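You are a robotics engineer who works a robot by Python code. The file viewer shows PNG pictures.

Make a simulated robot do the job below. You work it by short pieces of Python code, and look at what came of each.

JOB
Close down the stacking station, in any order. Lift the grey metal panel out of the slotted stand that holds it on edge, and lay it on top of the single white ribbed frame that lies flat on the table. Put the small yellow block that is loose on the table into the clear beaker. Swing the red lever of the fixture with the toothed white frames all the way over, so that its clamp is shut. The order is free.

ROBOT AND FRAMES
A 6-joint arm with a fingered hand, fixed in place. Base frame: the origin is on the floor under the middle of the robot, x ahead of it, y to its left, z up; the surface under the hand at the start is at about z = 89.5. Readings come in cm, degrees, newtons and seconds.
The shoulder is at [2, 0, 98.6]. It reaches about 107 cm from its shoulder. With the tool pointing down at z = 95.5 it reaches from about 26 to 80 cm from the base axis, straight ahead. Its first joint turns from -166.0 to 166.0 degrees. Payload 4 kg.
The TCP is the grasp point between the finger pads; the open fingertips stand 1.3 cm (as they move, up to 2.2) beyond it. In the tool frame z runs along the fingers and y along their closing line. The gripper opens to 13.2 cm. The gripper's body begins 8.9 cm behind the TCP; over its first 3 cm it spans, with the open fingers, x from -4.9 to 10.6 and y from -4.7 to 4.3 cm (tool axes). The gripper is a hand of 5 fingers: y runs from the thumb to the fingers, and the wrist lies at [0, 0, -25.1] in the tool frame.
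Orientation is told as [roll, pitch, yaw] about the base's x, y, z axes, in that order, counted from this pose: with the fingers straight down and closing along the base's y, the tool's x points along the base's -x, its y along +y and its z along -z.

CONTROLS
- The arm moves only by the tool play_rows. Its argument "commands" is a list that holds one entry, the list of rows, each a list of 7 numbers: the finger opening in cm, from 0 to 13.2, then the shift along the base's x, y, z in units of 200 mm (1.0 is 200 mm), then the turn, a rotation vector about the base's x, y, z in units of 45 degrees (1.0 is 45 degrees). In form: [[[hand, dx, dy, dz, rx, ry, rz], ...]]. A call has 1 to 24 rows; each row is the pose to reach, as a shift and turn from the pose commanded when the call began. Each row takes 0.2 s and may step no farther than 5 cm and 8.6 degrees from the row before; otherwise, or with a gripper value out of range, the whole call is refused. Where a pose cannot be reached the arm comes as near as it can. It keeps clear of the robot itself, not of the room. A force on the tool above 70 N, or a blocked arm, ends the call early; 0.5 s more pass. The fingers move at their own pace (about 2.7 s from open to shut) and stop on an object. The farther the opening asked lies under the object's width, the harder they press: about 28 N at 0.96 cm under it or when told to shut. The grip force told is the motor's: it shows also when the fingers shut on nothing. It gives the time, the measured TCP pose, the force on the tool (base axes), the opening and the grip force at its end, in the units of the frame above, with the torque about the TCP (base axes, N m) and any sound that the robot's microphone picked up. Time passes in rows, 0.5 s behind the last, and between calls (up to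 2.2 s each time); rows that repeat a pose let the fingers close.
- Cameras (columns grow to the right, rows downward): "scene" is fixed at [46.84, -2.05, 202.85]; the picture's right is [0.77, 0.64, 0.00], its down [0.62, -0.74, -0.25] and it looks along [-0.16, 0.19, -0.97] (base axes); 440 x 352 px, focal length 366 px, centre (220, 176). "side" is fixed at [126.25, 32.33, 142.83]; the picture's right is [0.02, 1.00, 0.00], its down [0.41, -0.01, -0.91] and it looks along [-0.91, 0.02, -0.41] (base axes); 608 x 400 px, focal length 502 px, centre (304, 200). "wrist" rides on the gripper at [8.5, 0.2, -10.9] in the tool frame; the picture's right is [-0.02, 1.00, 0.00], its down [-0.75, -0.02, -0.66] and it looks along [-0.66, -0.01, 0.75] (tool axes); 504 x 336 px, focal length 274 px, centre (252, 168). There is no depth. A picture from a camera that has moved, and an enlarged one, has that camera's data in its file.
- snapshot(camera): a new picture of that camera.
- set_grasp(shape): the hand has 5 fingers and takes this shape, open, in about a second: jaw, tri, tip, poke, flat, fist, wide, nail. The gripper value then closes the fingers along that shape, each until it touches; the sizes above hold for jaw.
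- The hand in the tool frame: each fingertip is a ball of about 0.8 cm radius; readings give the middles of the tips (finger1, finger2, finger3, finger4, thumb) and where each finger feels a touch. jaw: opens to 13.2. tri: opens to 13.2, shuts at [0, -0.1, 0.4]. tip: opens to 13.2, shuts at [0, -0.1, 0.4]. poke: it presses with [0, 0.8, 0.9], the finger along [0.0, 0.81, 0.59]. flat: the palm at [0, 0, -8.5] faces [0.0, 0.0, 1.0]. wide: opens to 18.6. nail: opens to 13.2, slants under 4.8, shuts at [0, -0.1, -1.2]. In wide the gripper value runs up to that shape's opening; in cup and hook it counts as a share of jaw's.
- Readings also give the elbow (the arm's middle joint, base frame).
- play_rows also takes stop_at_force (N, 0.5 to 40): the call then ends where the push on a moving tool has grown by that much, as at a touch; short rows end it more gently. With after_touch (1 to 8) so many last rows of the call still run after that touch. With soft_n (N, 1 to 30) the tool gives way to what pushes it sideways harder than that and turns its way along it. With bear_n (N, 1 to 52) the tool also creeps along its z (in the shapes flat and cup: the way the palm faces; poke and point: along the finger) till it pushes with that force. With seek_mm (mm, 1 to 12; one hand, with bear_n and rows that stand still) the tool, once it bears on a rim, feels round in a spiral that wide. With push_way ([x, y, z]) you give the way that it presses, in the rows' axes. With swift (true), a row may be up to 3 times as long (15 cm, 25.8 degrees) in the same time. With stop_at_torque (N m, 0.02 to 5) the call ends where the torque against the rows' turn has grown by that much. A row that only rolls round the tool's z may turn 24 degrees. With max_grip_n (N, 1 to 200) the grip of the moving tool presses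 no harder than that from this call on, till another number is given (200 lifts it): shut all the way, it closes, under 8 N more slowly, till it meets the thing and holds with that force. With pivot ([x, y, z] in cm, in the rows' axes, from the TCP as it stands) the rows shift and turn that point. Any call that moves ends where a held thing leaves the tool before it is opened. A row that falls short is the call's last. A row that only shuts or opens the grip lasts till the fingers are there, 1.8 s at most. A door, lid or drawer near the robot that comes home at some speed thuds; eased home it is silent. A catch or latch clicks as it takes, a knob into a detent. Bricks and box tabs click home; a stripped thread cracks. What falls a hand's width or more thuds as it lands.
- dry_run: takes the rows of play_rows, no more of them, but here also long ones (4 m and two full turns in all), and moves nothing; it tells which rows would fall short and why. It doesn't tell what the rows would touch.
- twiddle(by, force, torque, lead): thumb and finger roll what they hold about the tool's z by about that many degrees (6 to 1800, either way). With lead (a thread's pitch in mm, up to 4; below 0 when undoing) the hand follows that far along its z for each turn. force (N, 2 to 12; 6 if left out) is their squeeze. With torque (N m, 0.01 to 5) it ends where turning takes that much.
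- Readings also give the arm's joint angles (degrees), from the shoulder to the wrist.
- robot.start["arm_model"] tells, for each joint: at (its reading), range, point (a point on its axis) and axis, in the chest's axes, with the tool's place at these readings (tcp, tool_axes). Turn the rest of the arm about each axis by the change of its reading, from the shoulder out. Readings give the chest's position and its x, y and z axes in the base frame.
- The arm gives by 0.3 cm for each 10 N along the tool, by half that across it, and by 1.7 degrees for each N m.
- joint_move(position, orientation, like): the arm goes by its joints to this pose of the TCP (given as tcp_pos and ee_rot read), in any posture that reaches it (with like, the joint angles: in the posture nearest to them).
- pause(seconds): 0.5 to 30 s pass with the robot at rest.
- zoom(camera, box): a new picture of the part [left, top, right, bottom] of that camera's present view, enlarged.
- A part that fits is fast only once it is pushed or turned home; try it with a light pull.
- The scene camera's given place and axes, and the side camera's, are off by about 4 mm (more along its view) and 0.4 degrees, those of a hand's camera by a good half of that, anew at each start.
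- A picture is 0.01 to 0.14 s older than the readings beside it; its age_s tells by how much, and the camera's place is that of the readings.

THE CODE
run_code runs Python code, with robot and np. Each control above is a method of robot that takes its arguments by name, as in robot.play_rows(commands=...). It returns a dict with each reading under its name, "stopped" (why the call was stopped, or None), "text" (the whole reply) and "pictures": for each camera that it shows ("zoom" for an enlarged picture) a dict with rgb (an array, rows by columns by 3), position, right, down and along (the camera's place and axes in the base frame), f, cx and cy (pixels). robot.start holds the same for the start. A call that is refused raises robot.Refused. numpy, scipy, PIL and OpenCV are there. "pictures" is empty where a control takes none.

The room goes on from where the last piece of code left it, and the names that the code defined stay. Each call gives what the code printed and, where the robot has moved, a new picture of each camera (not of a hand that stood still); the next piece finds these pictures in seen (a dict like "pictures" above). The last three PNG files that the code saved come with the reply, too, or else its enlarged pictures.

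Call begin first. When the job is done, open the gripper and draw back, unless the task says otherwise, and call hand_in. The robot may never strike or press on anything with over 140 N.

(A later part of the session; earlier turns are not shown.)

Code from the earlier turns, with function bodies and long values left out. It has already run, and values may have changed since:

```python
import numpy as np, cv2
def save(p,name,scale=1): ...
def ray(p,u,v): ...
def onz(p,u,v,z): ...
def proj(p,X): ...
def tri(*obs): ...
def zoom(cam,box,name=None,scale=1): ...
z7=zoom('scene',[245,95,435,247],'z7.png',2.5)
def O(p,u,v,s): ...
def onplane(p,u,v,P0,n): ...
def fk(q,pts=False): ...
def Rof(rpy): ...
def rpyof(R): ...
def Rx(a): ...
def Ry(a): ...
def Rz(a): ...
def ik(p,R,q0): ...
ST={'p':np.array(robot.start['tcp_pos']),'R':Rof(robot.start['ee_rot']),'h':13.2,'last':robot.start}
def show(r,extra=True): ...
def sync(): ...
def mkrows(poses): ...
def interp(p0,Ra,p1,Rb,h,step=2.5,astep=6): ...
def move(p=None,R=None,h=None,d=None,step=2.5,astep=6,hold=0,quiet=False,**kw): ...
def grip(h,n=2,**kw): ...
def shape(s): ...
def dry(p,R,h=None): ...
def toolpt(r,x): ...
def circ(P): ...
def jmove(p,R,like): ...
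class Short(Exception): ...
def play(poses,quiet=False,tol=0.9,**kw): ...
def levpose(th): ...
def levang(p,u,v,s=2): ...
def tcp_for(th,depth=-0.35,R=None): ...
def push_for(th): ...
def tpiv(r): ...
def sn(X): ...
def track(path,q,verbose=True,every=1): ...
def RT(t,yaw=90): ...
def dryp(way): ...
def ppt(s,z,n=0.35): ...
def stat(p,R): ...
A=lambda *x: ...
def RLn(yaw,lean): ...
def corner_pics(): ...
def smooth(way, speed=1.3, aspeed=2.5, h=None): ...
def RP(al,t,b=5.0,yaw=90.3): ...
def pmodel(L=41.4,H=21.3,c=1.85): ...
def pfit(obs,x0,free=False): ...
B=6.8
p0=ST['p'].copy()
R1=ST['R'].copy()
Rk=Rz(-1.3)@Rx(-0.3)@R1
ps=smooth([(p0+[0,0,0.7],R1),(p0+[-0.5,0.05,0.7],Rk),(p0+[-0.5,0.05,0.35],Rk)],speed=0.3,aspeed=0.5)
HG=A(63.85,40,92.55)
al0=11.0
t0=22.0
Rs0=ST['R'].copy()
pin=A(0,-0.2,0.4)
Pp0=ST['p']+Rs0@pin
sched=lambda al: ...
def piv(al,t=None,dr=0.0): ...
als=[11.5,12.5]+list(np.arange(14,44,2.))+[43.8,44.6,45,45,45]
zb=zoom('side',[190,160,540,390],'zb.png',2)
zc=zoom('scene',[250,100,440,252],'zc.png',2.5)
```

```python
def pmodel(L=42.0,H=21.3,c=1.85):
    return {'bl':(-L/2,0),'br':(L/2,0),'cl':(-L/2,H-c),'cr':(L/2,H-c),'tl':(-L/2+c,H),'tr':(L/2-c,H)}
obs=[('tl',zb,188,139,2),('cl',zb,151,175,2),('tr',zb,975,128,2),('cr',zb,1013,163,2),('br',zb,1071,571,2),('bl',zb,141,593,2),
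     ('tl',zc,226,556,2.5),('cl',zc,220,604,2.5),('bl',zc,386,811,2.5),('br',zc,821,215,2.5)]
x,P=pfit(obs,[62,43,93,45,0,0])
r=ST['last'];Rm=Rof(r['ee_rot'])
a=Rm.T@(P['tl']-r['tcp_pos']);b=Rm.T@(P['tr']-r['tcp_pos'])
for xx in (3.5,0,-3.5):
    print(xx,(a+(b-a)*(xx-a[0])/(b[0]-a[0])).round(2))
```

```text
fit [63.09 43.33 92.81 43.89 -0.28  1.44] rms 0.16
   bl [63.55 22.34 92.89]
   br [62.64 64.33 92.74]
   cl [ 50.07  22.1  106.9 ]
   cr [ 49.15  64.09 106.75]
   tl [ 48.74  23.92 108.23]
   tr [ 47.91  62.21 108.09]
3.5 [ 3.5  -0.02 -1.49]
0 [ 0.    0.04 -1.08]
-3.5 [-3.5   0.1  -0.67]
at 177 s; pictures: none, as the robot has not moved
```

```python
HG=A(63.15,40,92.3);al0=43.9;t0=35.3
Rs0=ST['R'].copy();Pp0=ST['p']+Rs0@pin
sched=lambda al: np.interp(al,[43.9,60,70,78],[35.3,41,44,46])
als=[44.4,45.5]+list(np.arange(47,68,2.))+[68.6,69.5,70,70]
r=play([(*piv(a),0) for a in als])
p0=ST['p'].copy();R1=ST['R'].copy()
ps=smooth([(p0+[1.2,0,0],Rz(-1.1)@R1)],speed=0.15,aspeed=0.3)
r=play(ps+[ps[-1]]*2)
zb=zoom('side',[190,160,540,390],'zb.png',2)
zc=zoom('scene',[240,90,440,250],'zc.png',2.5)
za=zoom('wrist',[132,60,372,220],'za.png',2)
```

```text
t 180.5 tcp [44.21, 40.13, 99.94] rot [-45.0, -3.5, 95.9] F [-6.3, -1.6, 5.3] T [-0.04, -0.34, -0.13] w 0.0 g 27.3 stop: None
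    fingertips: [[3.47, 0.52, 0.59], [1.18, 0.66, 0.46], [-1.26, 0.63, 0.56], [-3.54, 0.83, 0.49], [-0.01, -0.74, 0.07]]
    touch: [[3.44, 0.1, 0.29], [1.07, 0.23, 0.32], [-1.21, 0.2, 0.44], [-3.48, 0.22, 0.28], [0.0, -0.22, 0.46]]
    joint angles: [-62.7, 18.8, 0.0, 119.4, 35.2, 8.8, -137.7]
    joints allow a turn about the tool's z of: [310.0, -30.0]
t 183.2 tcp [45.18, 40.07, 99.81] rot [-44.9, -3.8, 95.5] F [-8.8, -2.0, 6.0] T [0.0, -0.34, 0.04] w 0.0 g 27.8 stop: None
    mean force: [-8.25, -2.63, 6.0]
    fingertips: [[3.47, 0.52, 0.59], [1.14, 0.71, 0.57], [-1.26, 0.63, 0.56], [-3.51, 0.94, 0.52], [-0.01, -0.74, 0.07]]
    touch: [[3.34, 0.16, 0.24], [1.02, 0.23, 0.28], [-1.16, 0.26, 0.48], [-3.48, 0.44, 0.34], [-0.02, -0.28, 0.39]]
    joint angles: [-61.5, 19.3, 0.0, 118.3, 34.6, 8.9, -138.5]
    joints allow a turn about the tool's z of: [310.0, -30.0]
at 183 s; pictures: scene, wrist, side, zb.png, zc.png, za.png
```

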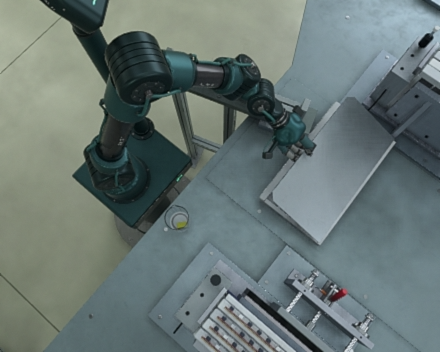

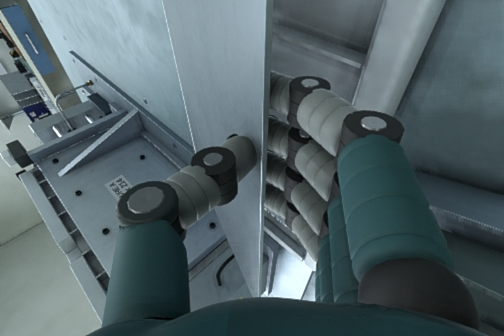

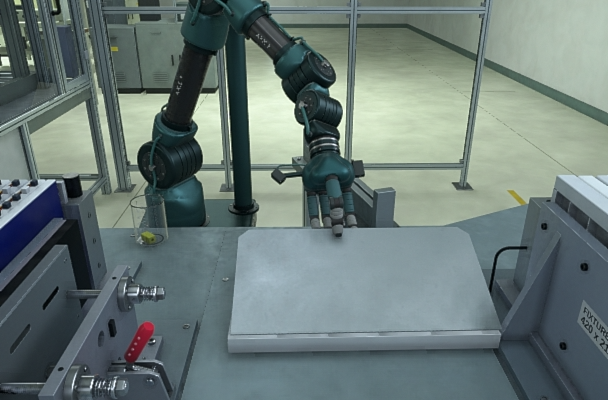

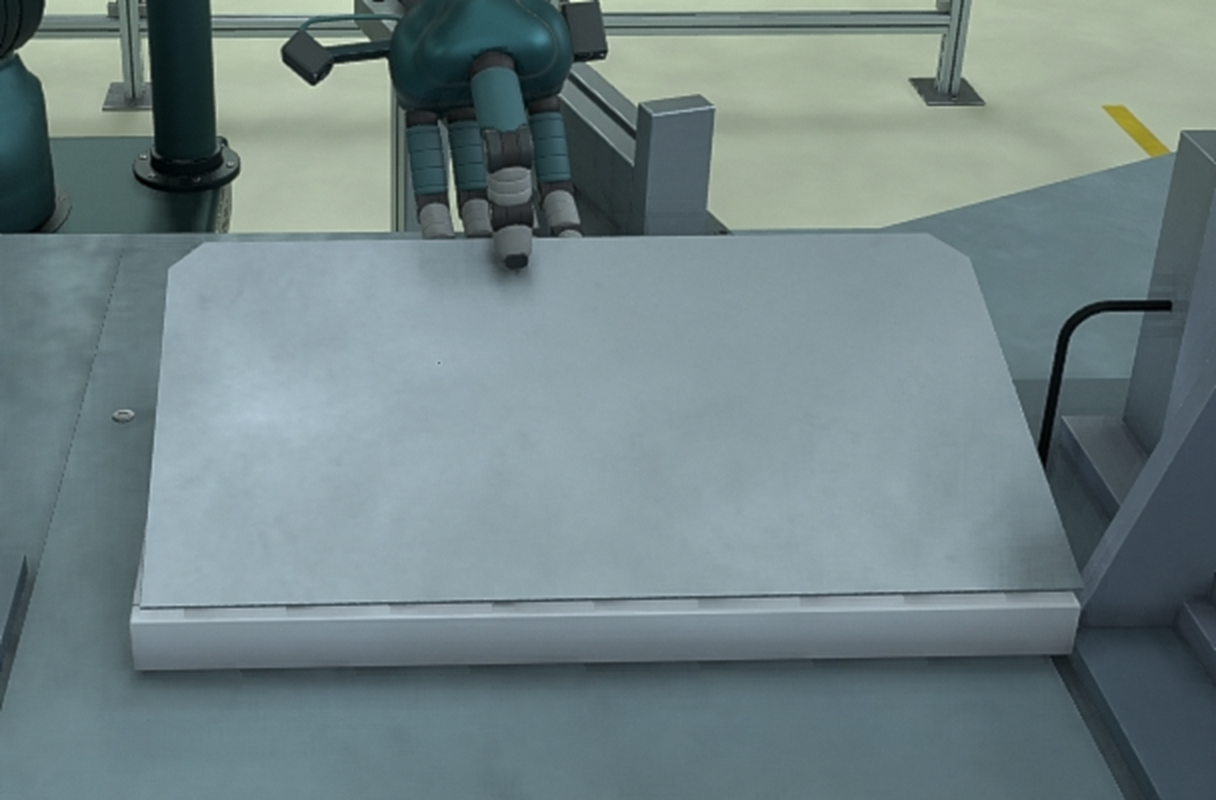

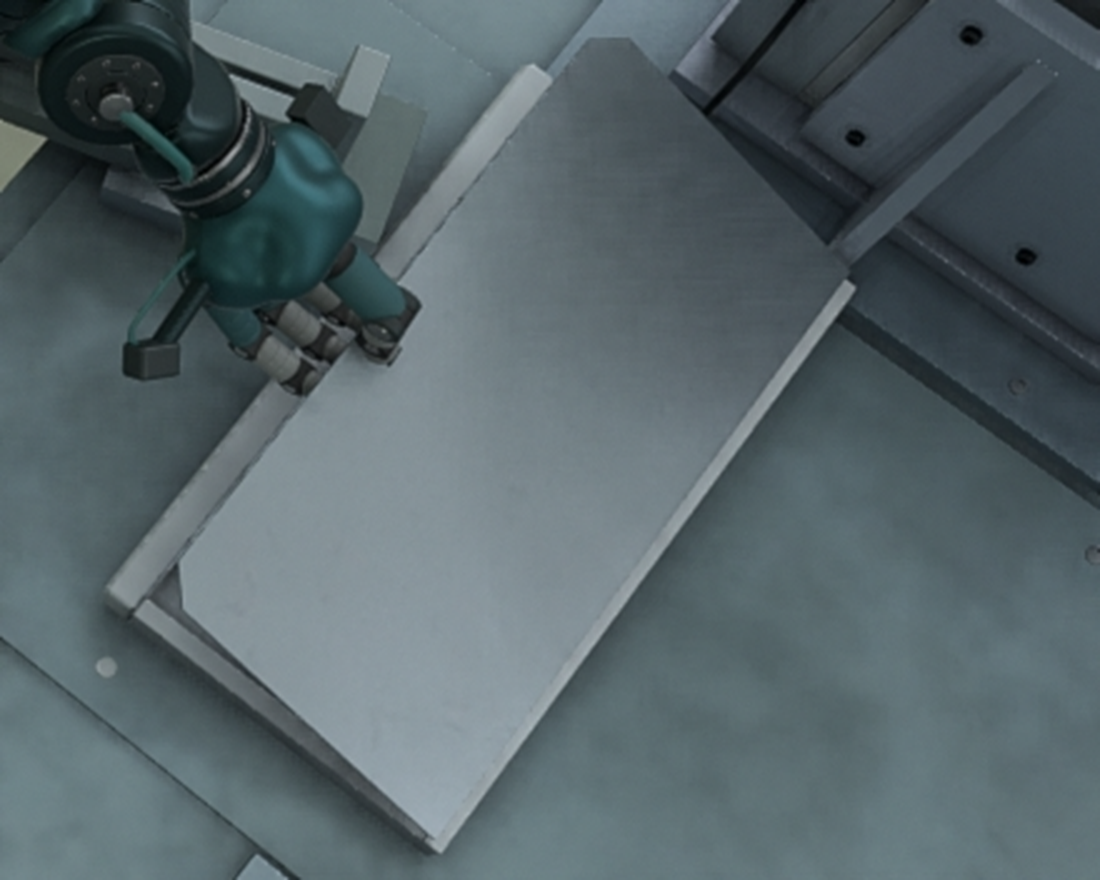

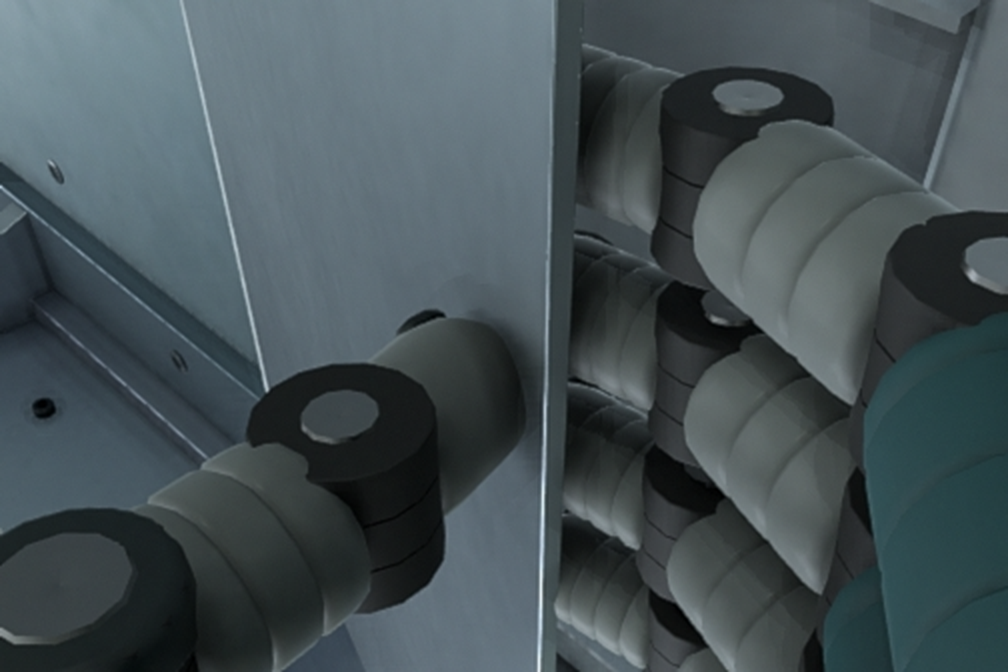

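```python
obs=[('tl',zb,204,242,2),('cl',zb,168,268,2),('tr',zb,928,233,2),('cr',zb,970,258,2),('br',zb,1083,588,2),('bl',zb,141,606,2),
     ('tl',zc,178,562,2.5),('cl',zc,183,608,2.5),('bl',zc,436,842,2.5),('br',zc,851,270,2.5),('tr',zc,587,38,2.5),('cr',zc,630,38,2.5)]
x,P=pfit(obs,[62,43,93,70,0,0])
r=ST['last'];Rm=Rof(r['ee_rot'])
a=Rm.T@(P['tl']-r['tcp_pos']);b=Rm.T@(P['tr']-r['tcp_pos'])
for xx in (3.5,0,-3.5): print(xx,(a+(b-a)*(xx-a[0])/(b[0]-a[0])).round(2))
print('frame now',[onz(zc,u/2.5,v/2.5,92.55).round(2) for u,v in [(105,590),(533,63),(856,287),(443,847)]])
print('frame start',[onz(z7,u/2.5,v/2.5,92.55).round(2) for u,v in [(80,583),(531,35),(873,272),(431,855)]])
print('tips',[toolpt(r,f).round(2) for f in r['fingertips']]);print(ST['p'],rpyof(ST['R']))
```

```text
fit [64.18 43.38 92.82 69.26 -1.    2.  ] rms 0.11
   bl [64.57 22.38 92.95]
   br [63.79 64.37 92.69]
   cl [46.38 22.09 99.83]
   cr [45.6  64.08 99.57]
   tl [ 44.61  23.91 100.48]
   tr [ 43.9   62.2  100.24]
3.5 [ 3.5   0.23 -1.39]
0 [ 0.    0.22 -1.02]
-3.5 [-3.5   0.2  -0.64]
frame now [array([42.27, 22.17, 92.55]), array([42.1 , 63.62, 92.55]), array([64.65, 64.  , 92.55]), array([65.02, 22.75, 92.55])]
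frame start [array([41.9 , 22.51, 92.55]), array([41.97, 63.7 , 92.55]), array([64.65, 64.09, 92.55]), array([64.55, 22.86, 92.55])]
tips [array([45.55, 36.68, 98.8 ]), array([45.18, 38.99, 98.83]), array([45.  , 41.37, 99.05]), array([44.54, 43.6 , 99.01]), array([ 45.75,  40.1 , 100.28])]
[45.47384058 39.99473757 99.61040204] [-43.93437671  -3.06325849  94.63922106]
at 183 s; pictures: none, as the robot has not moved
```

```python
HG=A(64.35,40,92.35);al0=69.3;t0=44
Rs0=ST['R'].copy();Pp0=ST['p']+Rs0@pin
sched=lambda al: np.interp(al,[69.3,81],[44,46])
als=[69.8,70.8]+list(np.arange(72,80.1,1.3))+[80.6,81,81,81,81]
r=play([(*piv(a),0) for a in als])
print('tips',[toolpt(r,f).round(2) for f in r['fingertips']])
zb=zoom('side',[190,160,540,390],'zb.png',2)
zc=zoom('scene',[240,90,440,250],'zc.png',2.5)
za=zoom('wrist',[132,0,504,248],'za.png',2)
```

```text
t 186.1 tcp [44.4, 40.15, 96.04] rot [-47.7, -2.7, 95.8] F [-5.8, -2.1, 5.3] T [0.03, -0.69, 0.03] w 0.0 g 27.8 stop: None
    mean force: [-5.54, -1.68, 5.59]
    fingertips: [[3.47, 0.52, 0.59], [1.14, 0.71, 0.57], [-1.26, 0.63, 0.56], [-3.51, 0.94, 0.52], [-0.01, -0.74, 0.07]]
    touch: [[3.37, 0.24, 0.26], [1.08, 0.3, 0.21], [-1.14, 0.3, 0.28], [-3.46, 0.41, 0.12], [-0.1, -0.22, 0.47]]
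    joint angles: [-64.0, 23.3, 0.0, 122.4, 37.7, 2.0, -133.3]
    joints allow a turn about the tool's z of: [300.0, -30.0]
tips [array([44.83, 36.75, 95.1 ]), array([44.45, 39.05, 95.08]), array([44.26, 41.44, 95.26]), array([43.79, 43.66, 95.16]), array([44.95, 40.19, 96.54])]
at 186 s; pictures: scene, wrist, side, zb.png, zc.png, za.png
```

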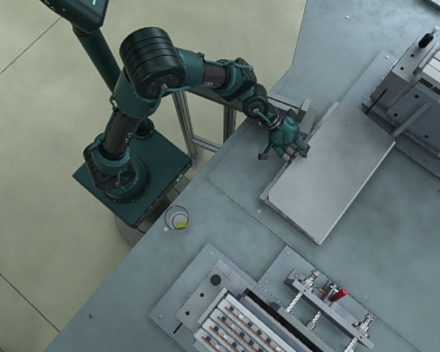

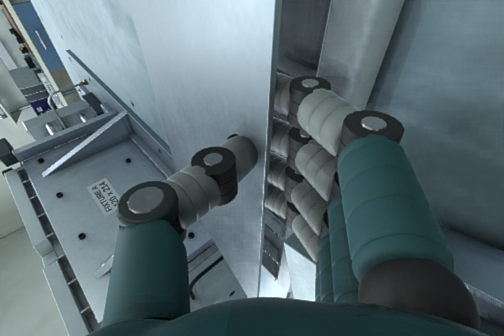

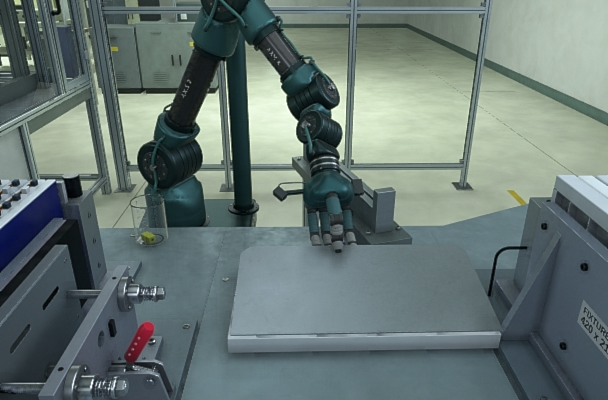

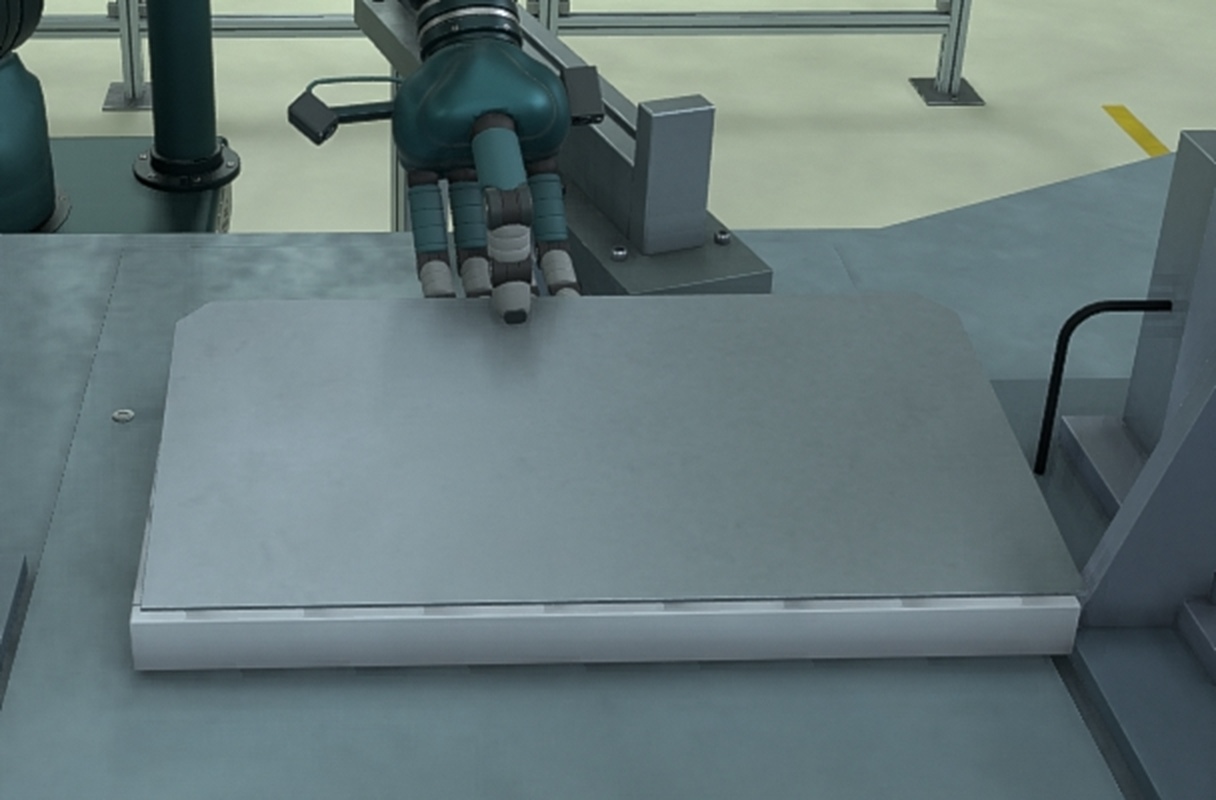

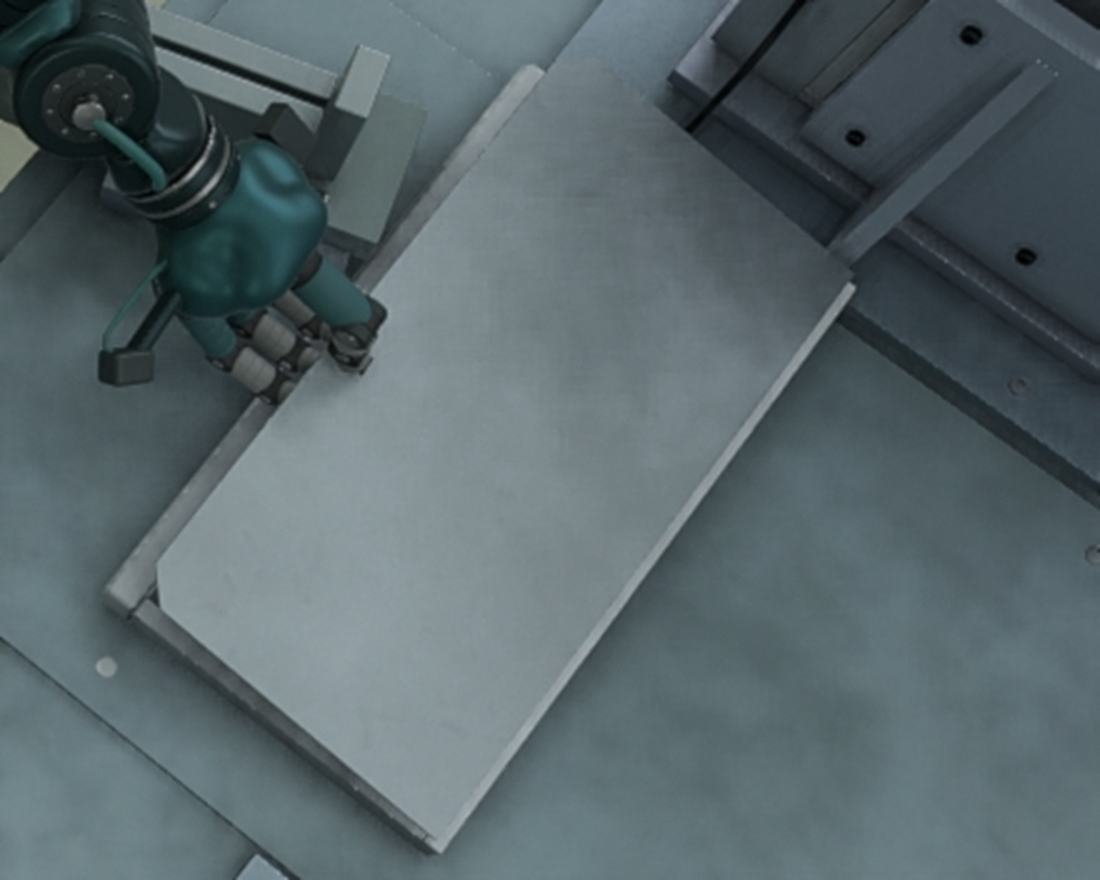

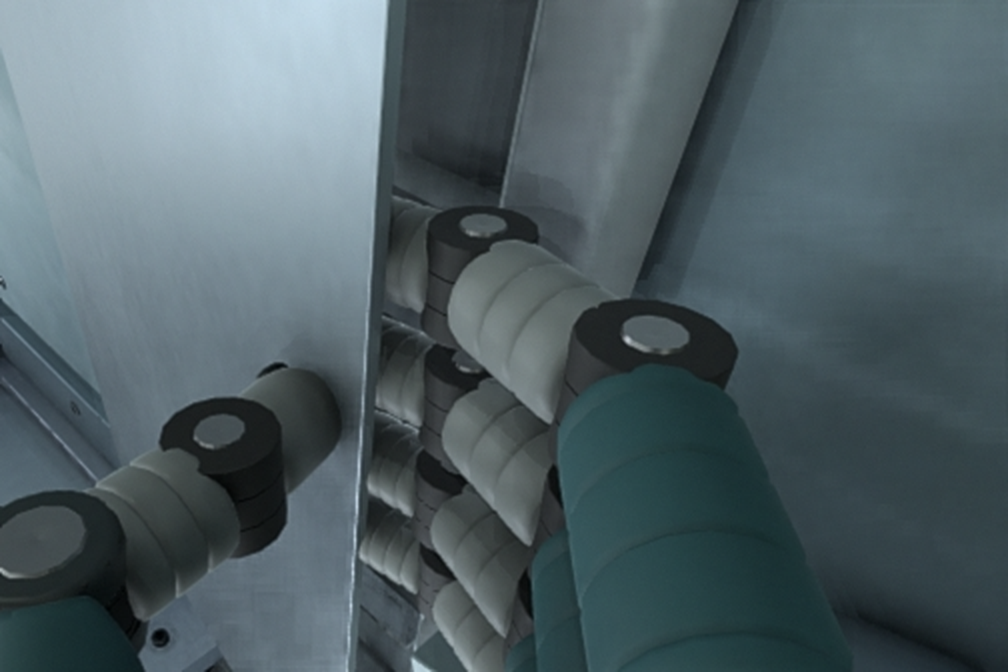

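```python
ty=lambda w: np.interp(w,[0,1.24,3.6,4.5,5,5.9,8,13.2],[0.75,1.44,2.63,3.04,3.26,3.78,4.76,7.42])
Rrel0=ST['R'].copy();print(ST['p'],rpyof(Rrel0))
def atC(C,w,R): return (np.array(C,float)-R@A(0,ty(w),0.53),R,w)
C0=A(44.36,40.12,95.05)
print(atC(C0,0,Rrel0)[0])
ps=[]
for w in (0.5,0.9,1.3,1.7,2.1): ps+=[atC(C0,w,Rrel0)]*2
r=play(ps+[ps[-1]]*2)
print('tips',[toolpt(r,f).round(2) for f in r['fingertips']])
zb=zoom('side',[190,160,540,390],'zb.png',2)
za=zoom('wrist',[132,0,504,248],'za.png',2)
```

```text
[44.41048979 39.99358992 95.70543496] [-45.90315414  -2.06022302  95.16259435]
[44.50364002 40.10022258 95.95684971]
t 189.0 tcp [45.29, 40.19, 96.72] rot [-46.1, -2.7, 95.7] F [-1.1, 0.2, -4.9] T [-0.06, 0.04, 0.06] w 2.03 g 0.2 stop: None
    mean force: [-0.82, -0.3, -3.9]
    fingertips: [[3.48, 1.81, 0.63], [1.11, 1.88, 0.6], [-1.21, 1.87, 0.64], [-3.48, 1.98, 0.64], [0.03, -1.94, 0.31]]
    touch: [[3.36, 1.21, 0.11], [1.07, 1.29, 0.21], [-1.22, 1.4, 0.21], [-3.54, 1.41, 0.23], -]
    joint angles: [-62.3, 22.8, 0.0, 120.2, 36.0, 4.5, -136.0]
    joints allow a turn about the tool's z of: [300.0, -30.0]
tips [array([44.83, 36.73, 94.82]), array([44.52, 39.08, 94.9 ]), array([44.33, 41.39, 94.99]), array([44.03, 43.65, 95.02]), array([46.86, 40.26, 97.9 ])]
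at 189 s; pictures: scene, wrist, side, zb.png, za.png
```

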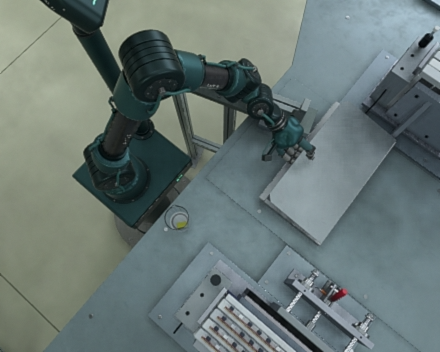

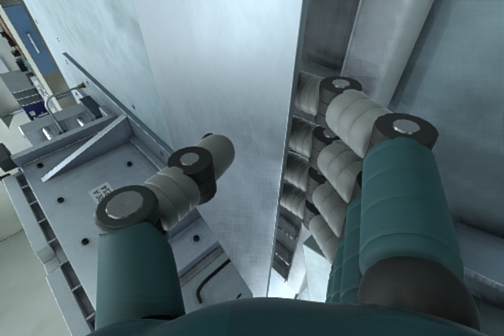

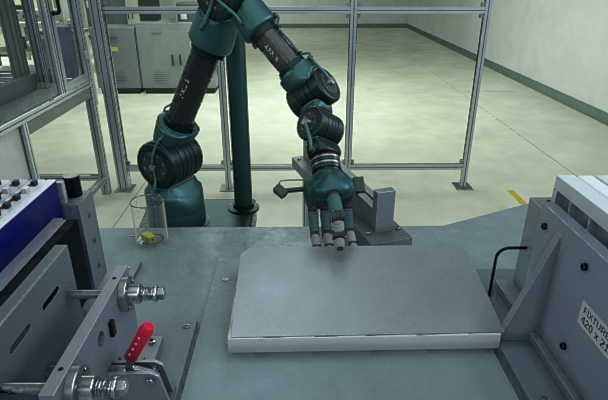

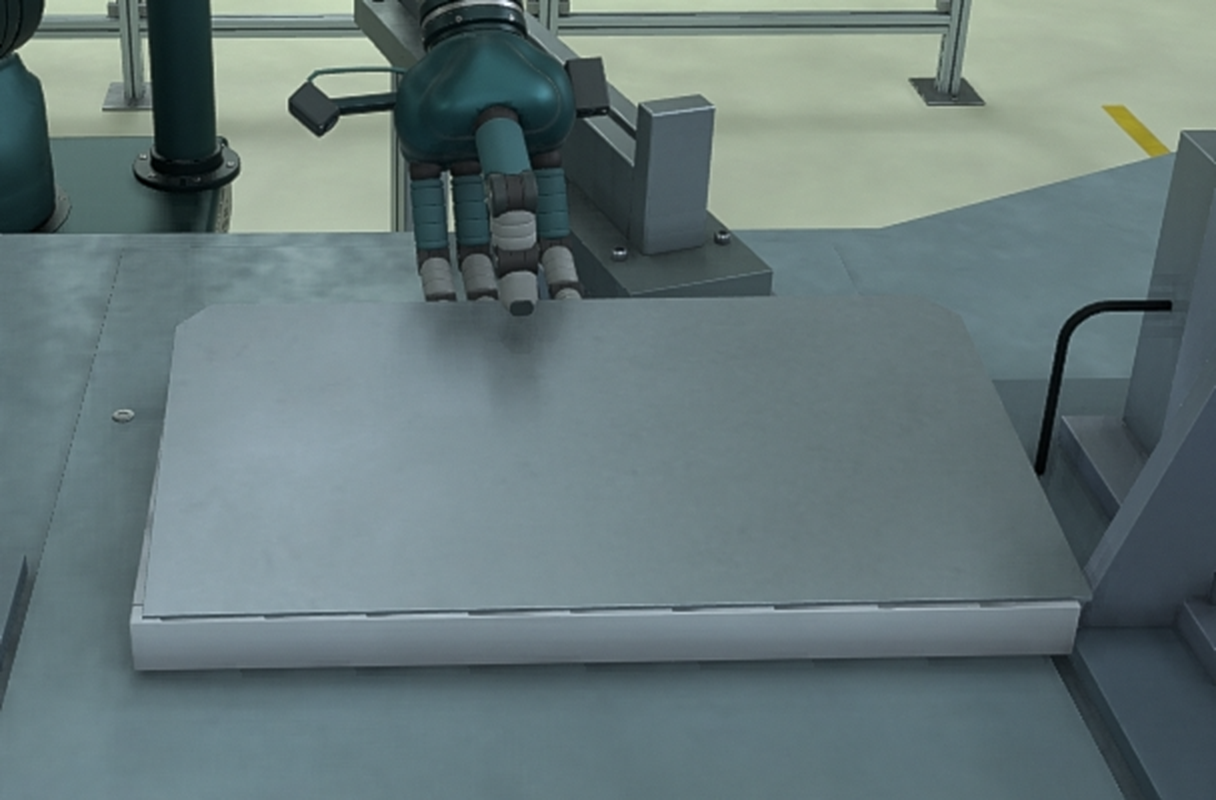

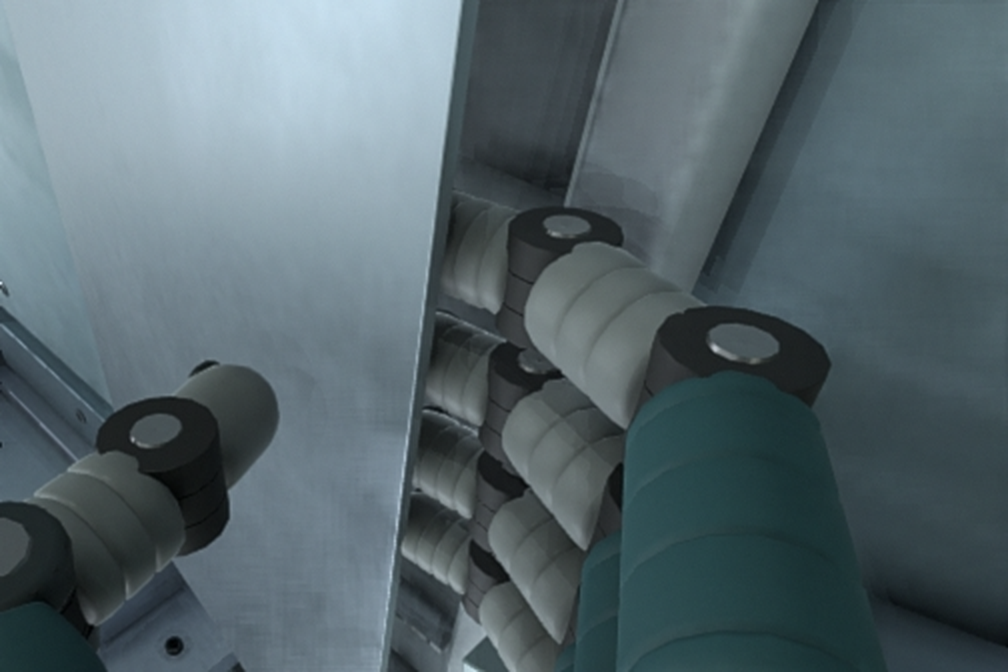

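```python
def Rt(t,dyaw=0): return Rz(dyaw)@Rrel0@Rx(t-46)
print(rpyof(Rt(32)))
ps=[]
n=11
for k in range(1,n+1):
    f=k/n
    ps+=[atC(C0+f*A(-0.65,-0.2,-0.65),2.1+f*3.9,Rt(46-14*f,-2*f))]*2
print(robot.dry_run(commands=[mkrows(ps)])['text'])
r=play(ps+[ps[-1]]*2)
print('tips',[toolpt(r,f).round(2) for f in r['fingertips']])
zb=zoom('side',[190,160,540,390],'zb.png',2)
za=zoom('wrist',[212,20,452,180],'za.png',2)
```

```text
[-31.90315414  -2.06022302  95.16259435]
every row is in reach
fingertips at the last pose, as now bent (base frame): [[45.7, 36.6, 95.2], [45.5, 38.9, 95.3], [45.4, 41.2, 95.4], [45.1, 43.5, 95.4], [48.6, 40.1, 97.7]]
t 194.3 tcp [46.66, 39.98, 96.71] rot [-32.5, -2.8, 93.6] F [-2.3, 0.5, -3.3] T [-0.07, -0.04, 0.04] w 6.02 g 0.1 stop: None
    mean force: [-0.99, 0.06, -4.4]
    fingertips: [[3.49, 3.81, 0.43], [1.25, 3.89, 0.53], [-1.13, 3.96, 0.54], [-3.46, 3.86, 0.5], [0.02, -4.0, 0.22]]
    touch: [-, [1.13, 3.36, -0.15], [-1.21, 3.33, 0.14], [-3.5, 3.28, 0.19], -]
    joint angles: [-54.7, 22.4, 0.0, 111.1, 24.8, 20.9, -142.4]
    joints allow a turn about the tool's z of: [310.0, -30.0]
tips [array([43.9 , 36.43, 94.13]), array([43.74, 38.67, 94.11]), array([43.54, 41.04, 94.19]), array([43.45, 43.36, 94.39]), array([50.15, 40.08, 98.67])]
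at 194 s; pictures: scene, wrist, side, zb.png, za.png
```

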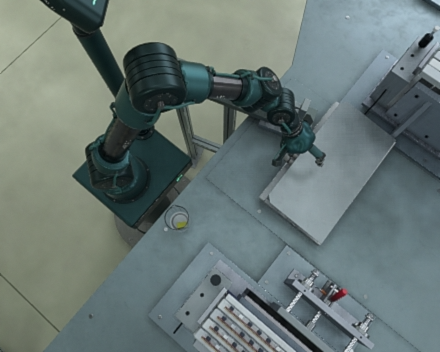

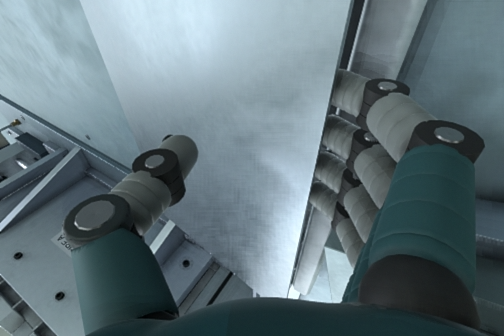

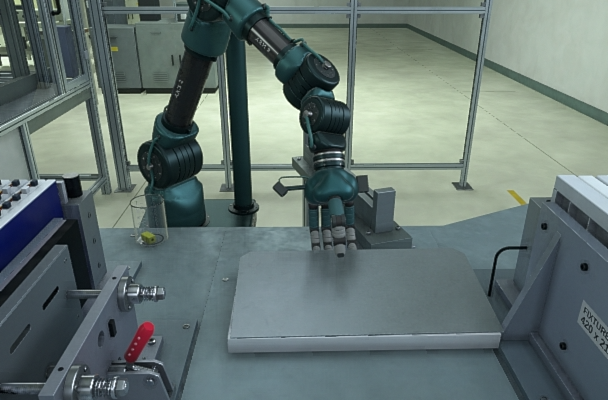

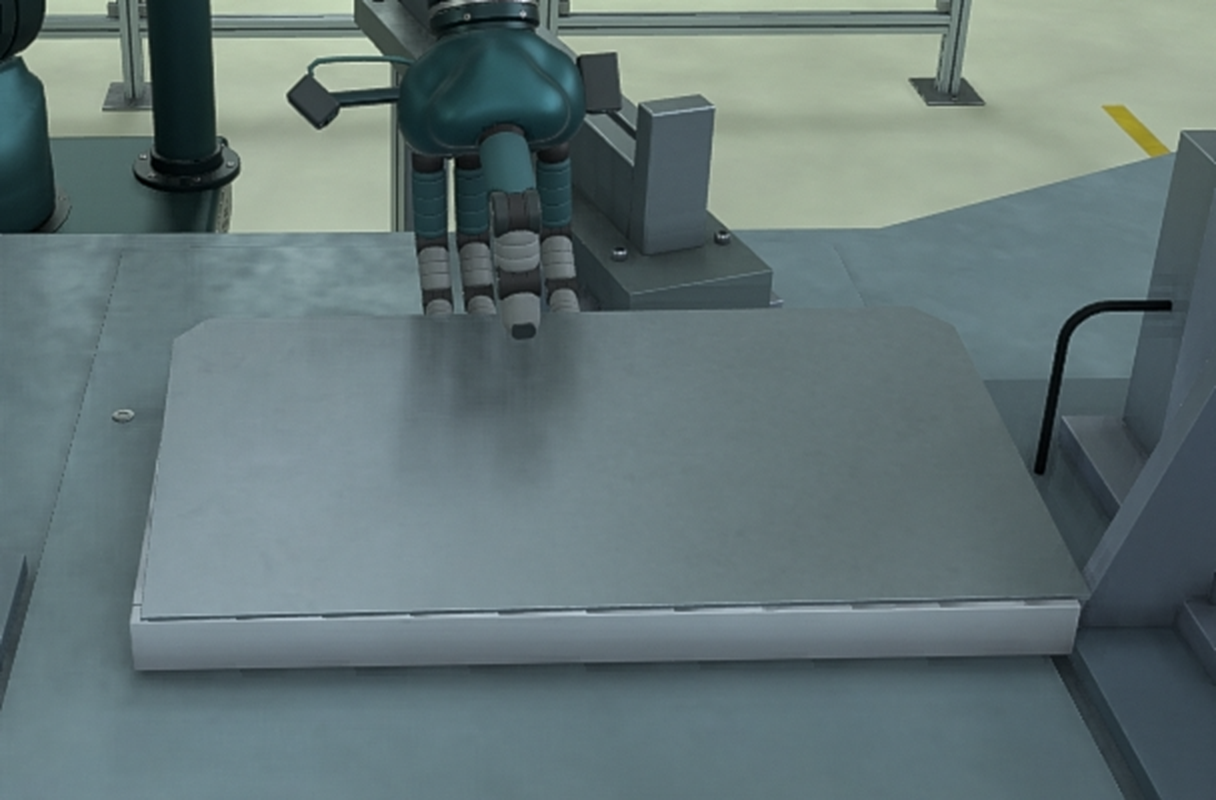

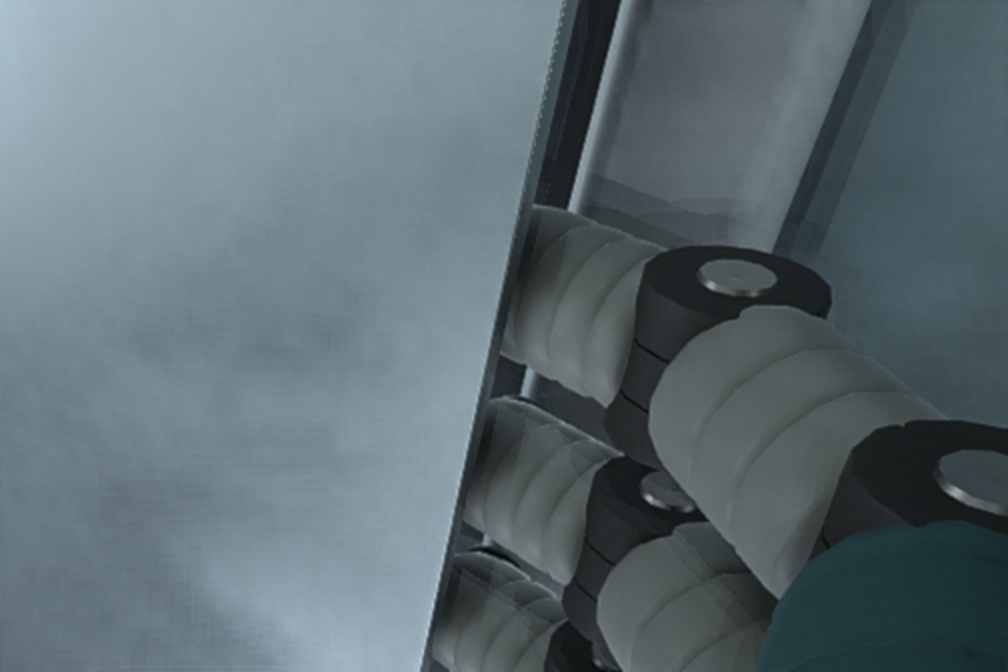

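```python
C1=C0+A(-0.65,-0.2,-0.65);print(C1)
ps=[]
n=6
for k in range(1,n+1):
    f=k/n
    ps+=[atC(C1+f*A(-0.35,0,-0.55),6+f*2.4,Rx(-1.5*f)@Rt(32-8*f,-2-1.5*f))]*2
r=play(ps+[ps[-1]]*2)
print('tips',[toolpt(r,f).round(2) for f in r['fingertips']])
zb=zoom('side',[190,160,540,390],'zb.png',2)
za=zoom('wrist',[252,20,492,180],'za.png',2)
```

```text
[43.71 39.92 94.4 ]
t 197.2 tcp [47.93, 40.11, 96.31] rot [-24.6, -1.3, 92.0] F [0.1, -0.5, 0.5] T [-0.06, 0.01, 0.02] w 8.2 g 0.1 stop: None
    mean force: [0.21, -0.08, -0.09]
    fingertips: [[3.61, 4.9, 0.45], [1.21, 5.07, 0.62], [-1.21, 5.05, 0.55], [-3.51, 4.93, 0.57], [-0.04, -5.16, 0.28]]
    joint angles: [-51.1, 24.8, 0.0, 104.0, 20.7, 31.9, -144.7]
    joints allow a turn about the tool's z of: [310.0, -20.0]
tips [array([43.79, 36.41, 93.78]), array([43.62, 38.81, 93.61]), array([43.53, 41.23, 93.74]), array([43.56, 43.53, 93.82]), array([52.74, 40.27, 98.2 ])]
at 197 s; pictures: scene, wrist, side, zb.png, za.png
```

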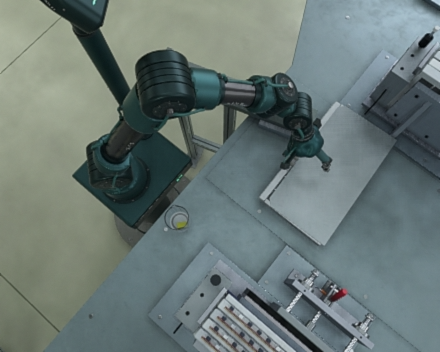

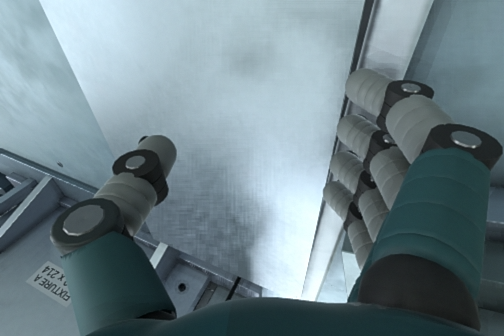

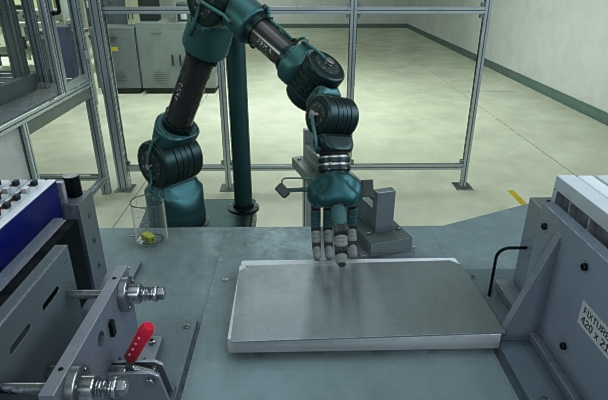

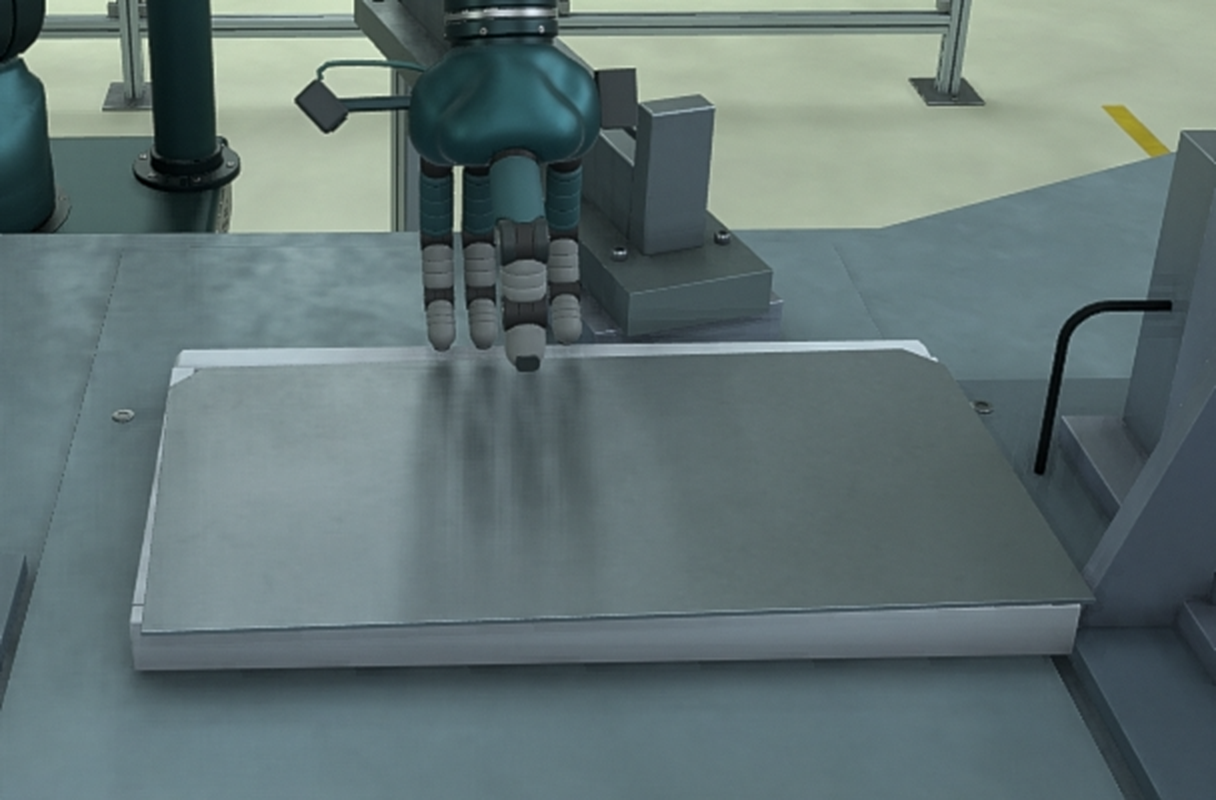

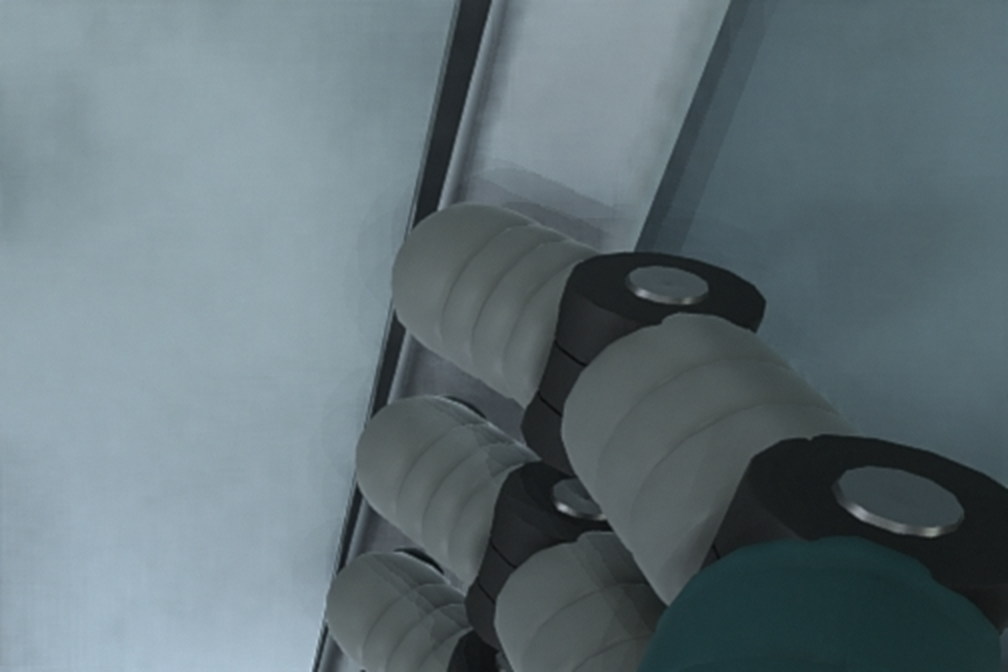

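```python
move(d=[0,-0.5,5],step=1.2,quiet=True)
move([45,22,110],Ry(-12)@Rof([0,0,60]),quiet=True)
r=move([38,14,112],Rof([0,0,0]))
zb=zoom('side',[215,235,525,365],'zb.png',2)
zc=zoom('scene',[240,95,430,247],'zc.png',2.5)
```

```text
t 203.4 tcp [38.09, 14.01, 111.98] rot [-0.6, -0.9, -0.1] F [0.9, 0.2, 0.1] T [0.01, -0.02, 0.01] w 8.18 g 0.0 stop: None
    fingertips: [[3.61, 4.9, 0.45], [1.21, 5.07, 0.62], [-1.21, 5.05, 0.55], [-3.51, 4.93, 0.57], [-0.04, -5.16, 0.28]]
    joint angles: [-22.5, -0.9, 0.0, 108.6, 2.7, 71.7, -69.9]
    joints allow a turn about the tool's z of: [240.0, -100.0]
at 203 s; pictures: scene, wrist, side, zb.png, zc.png
```

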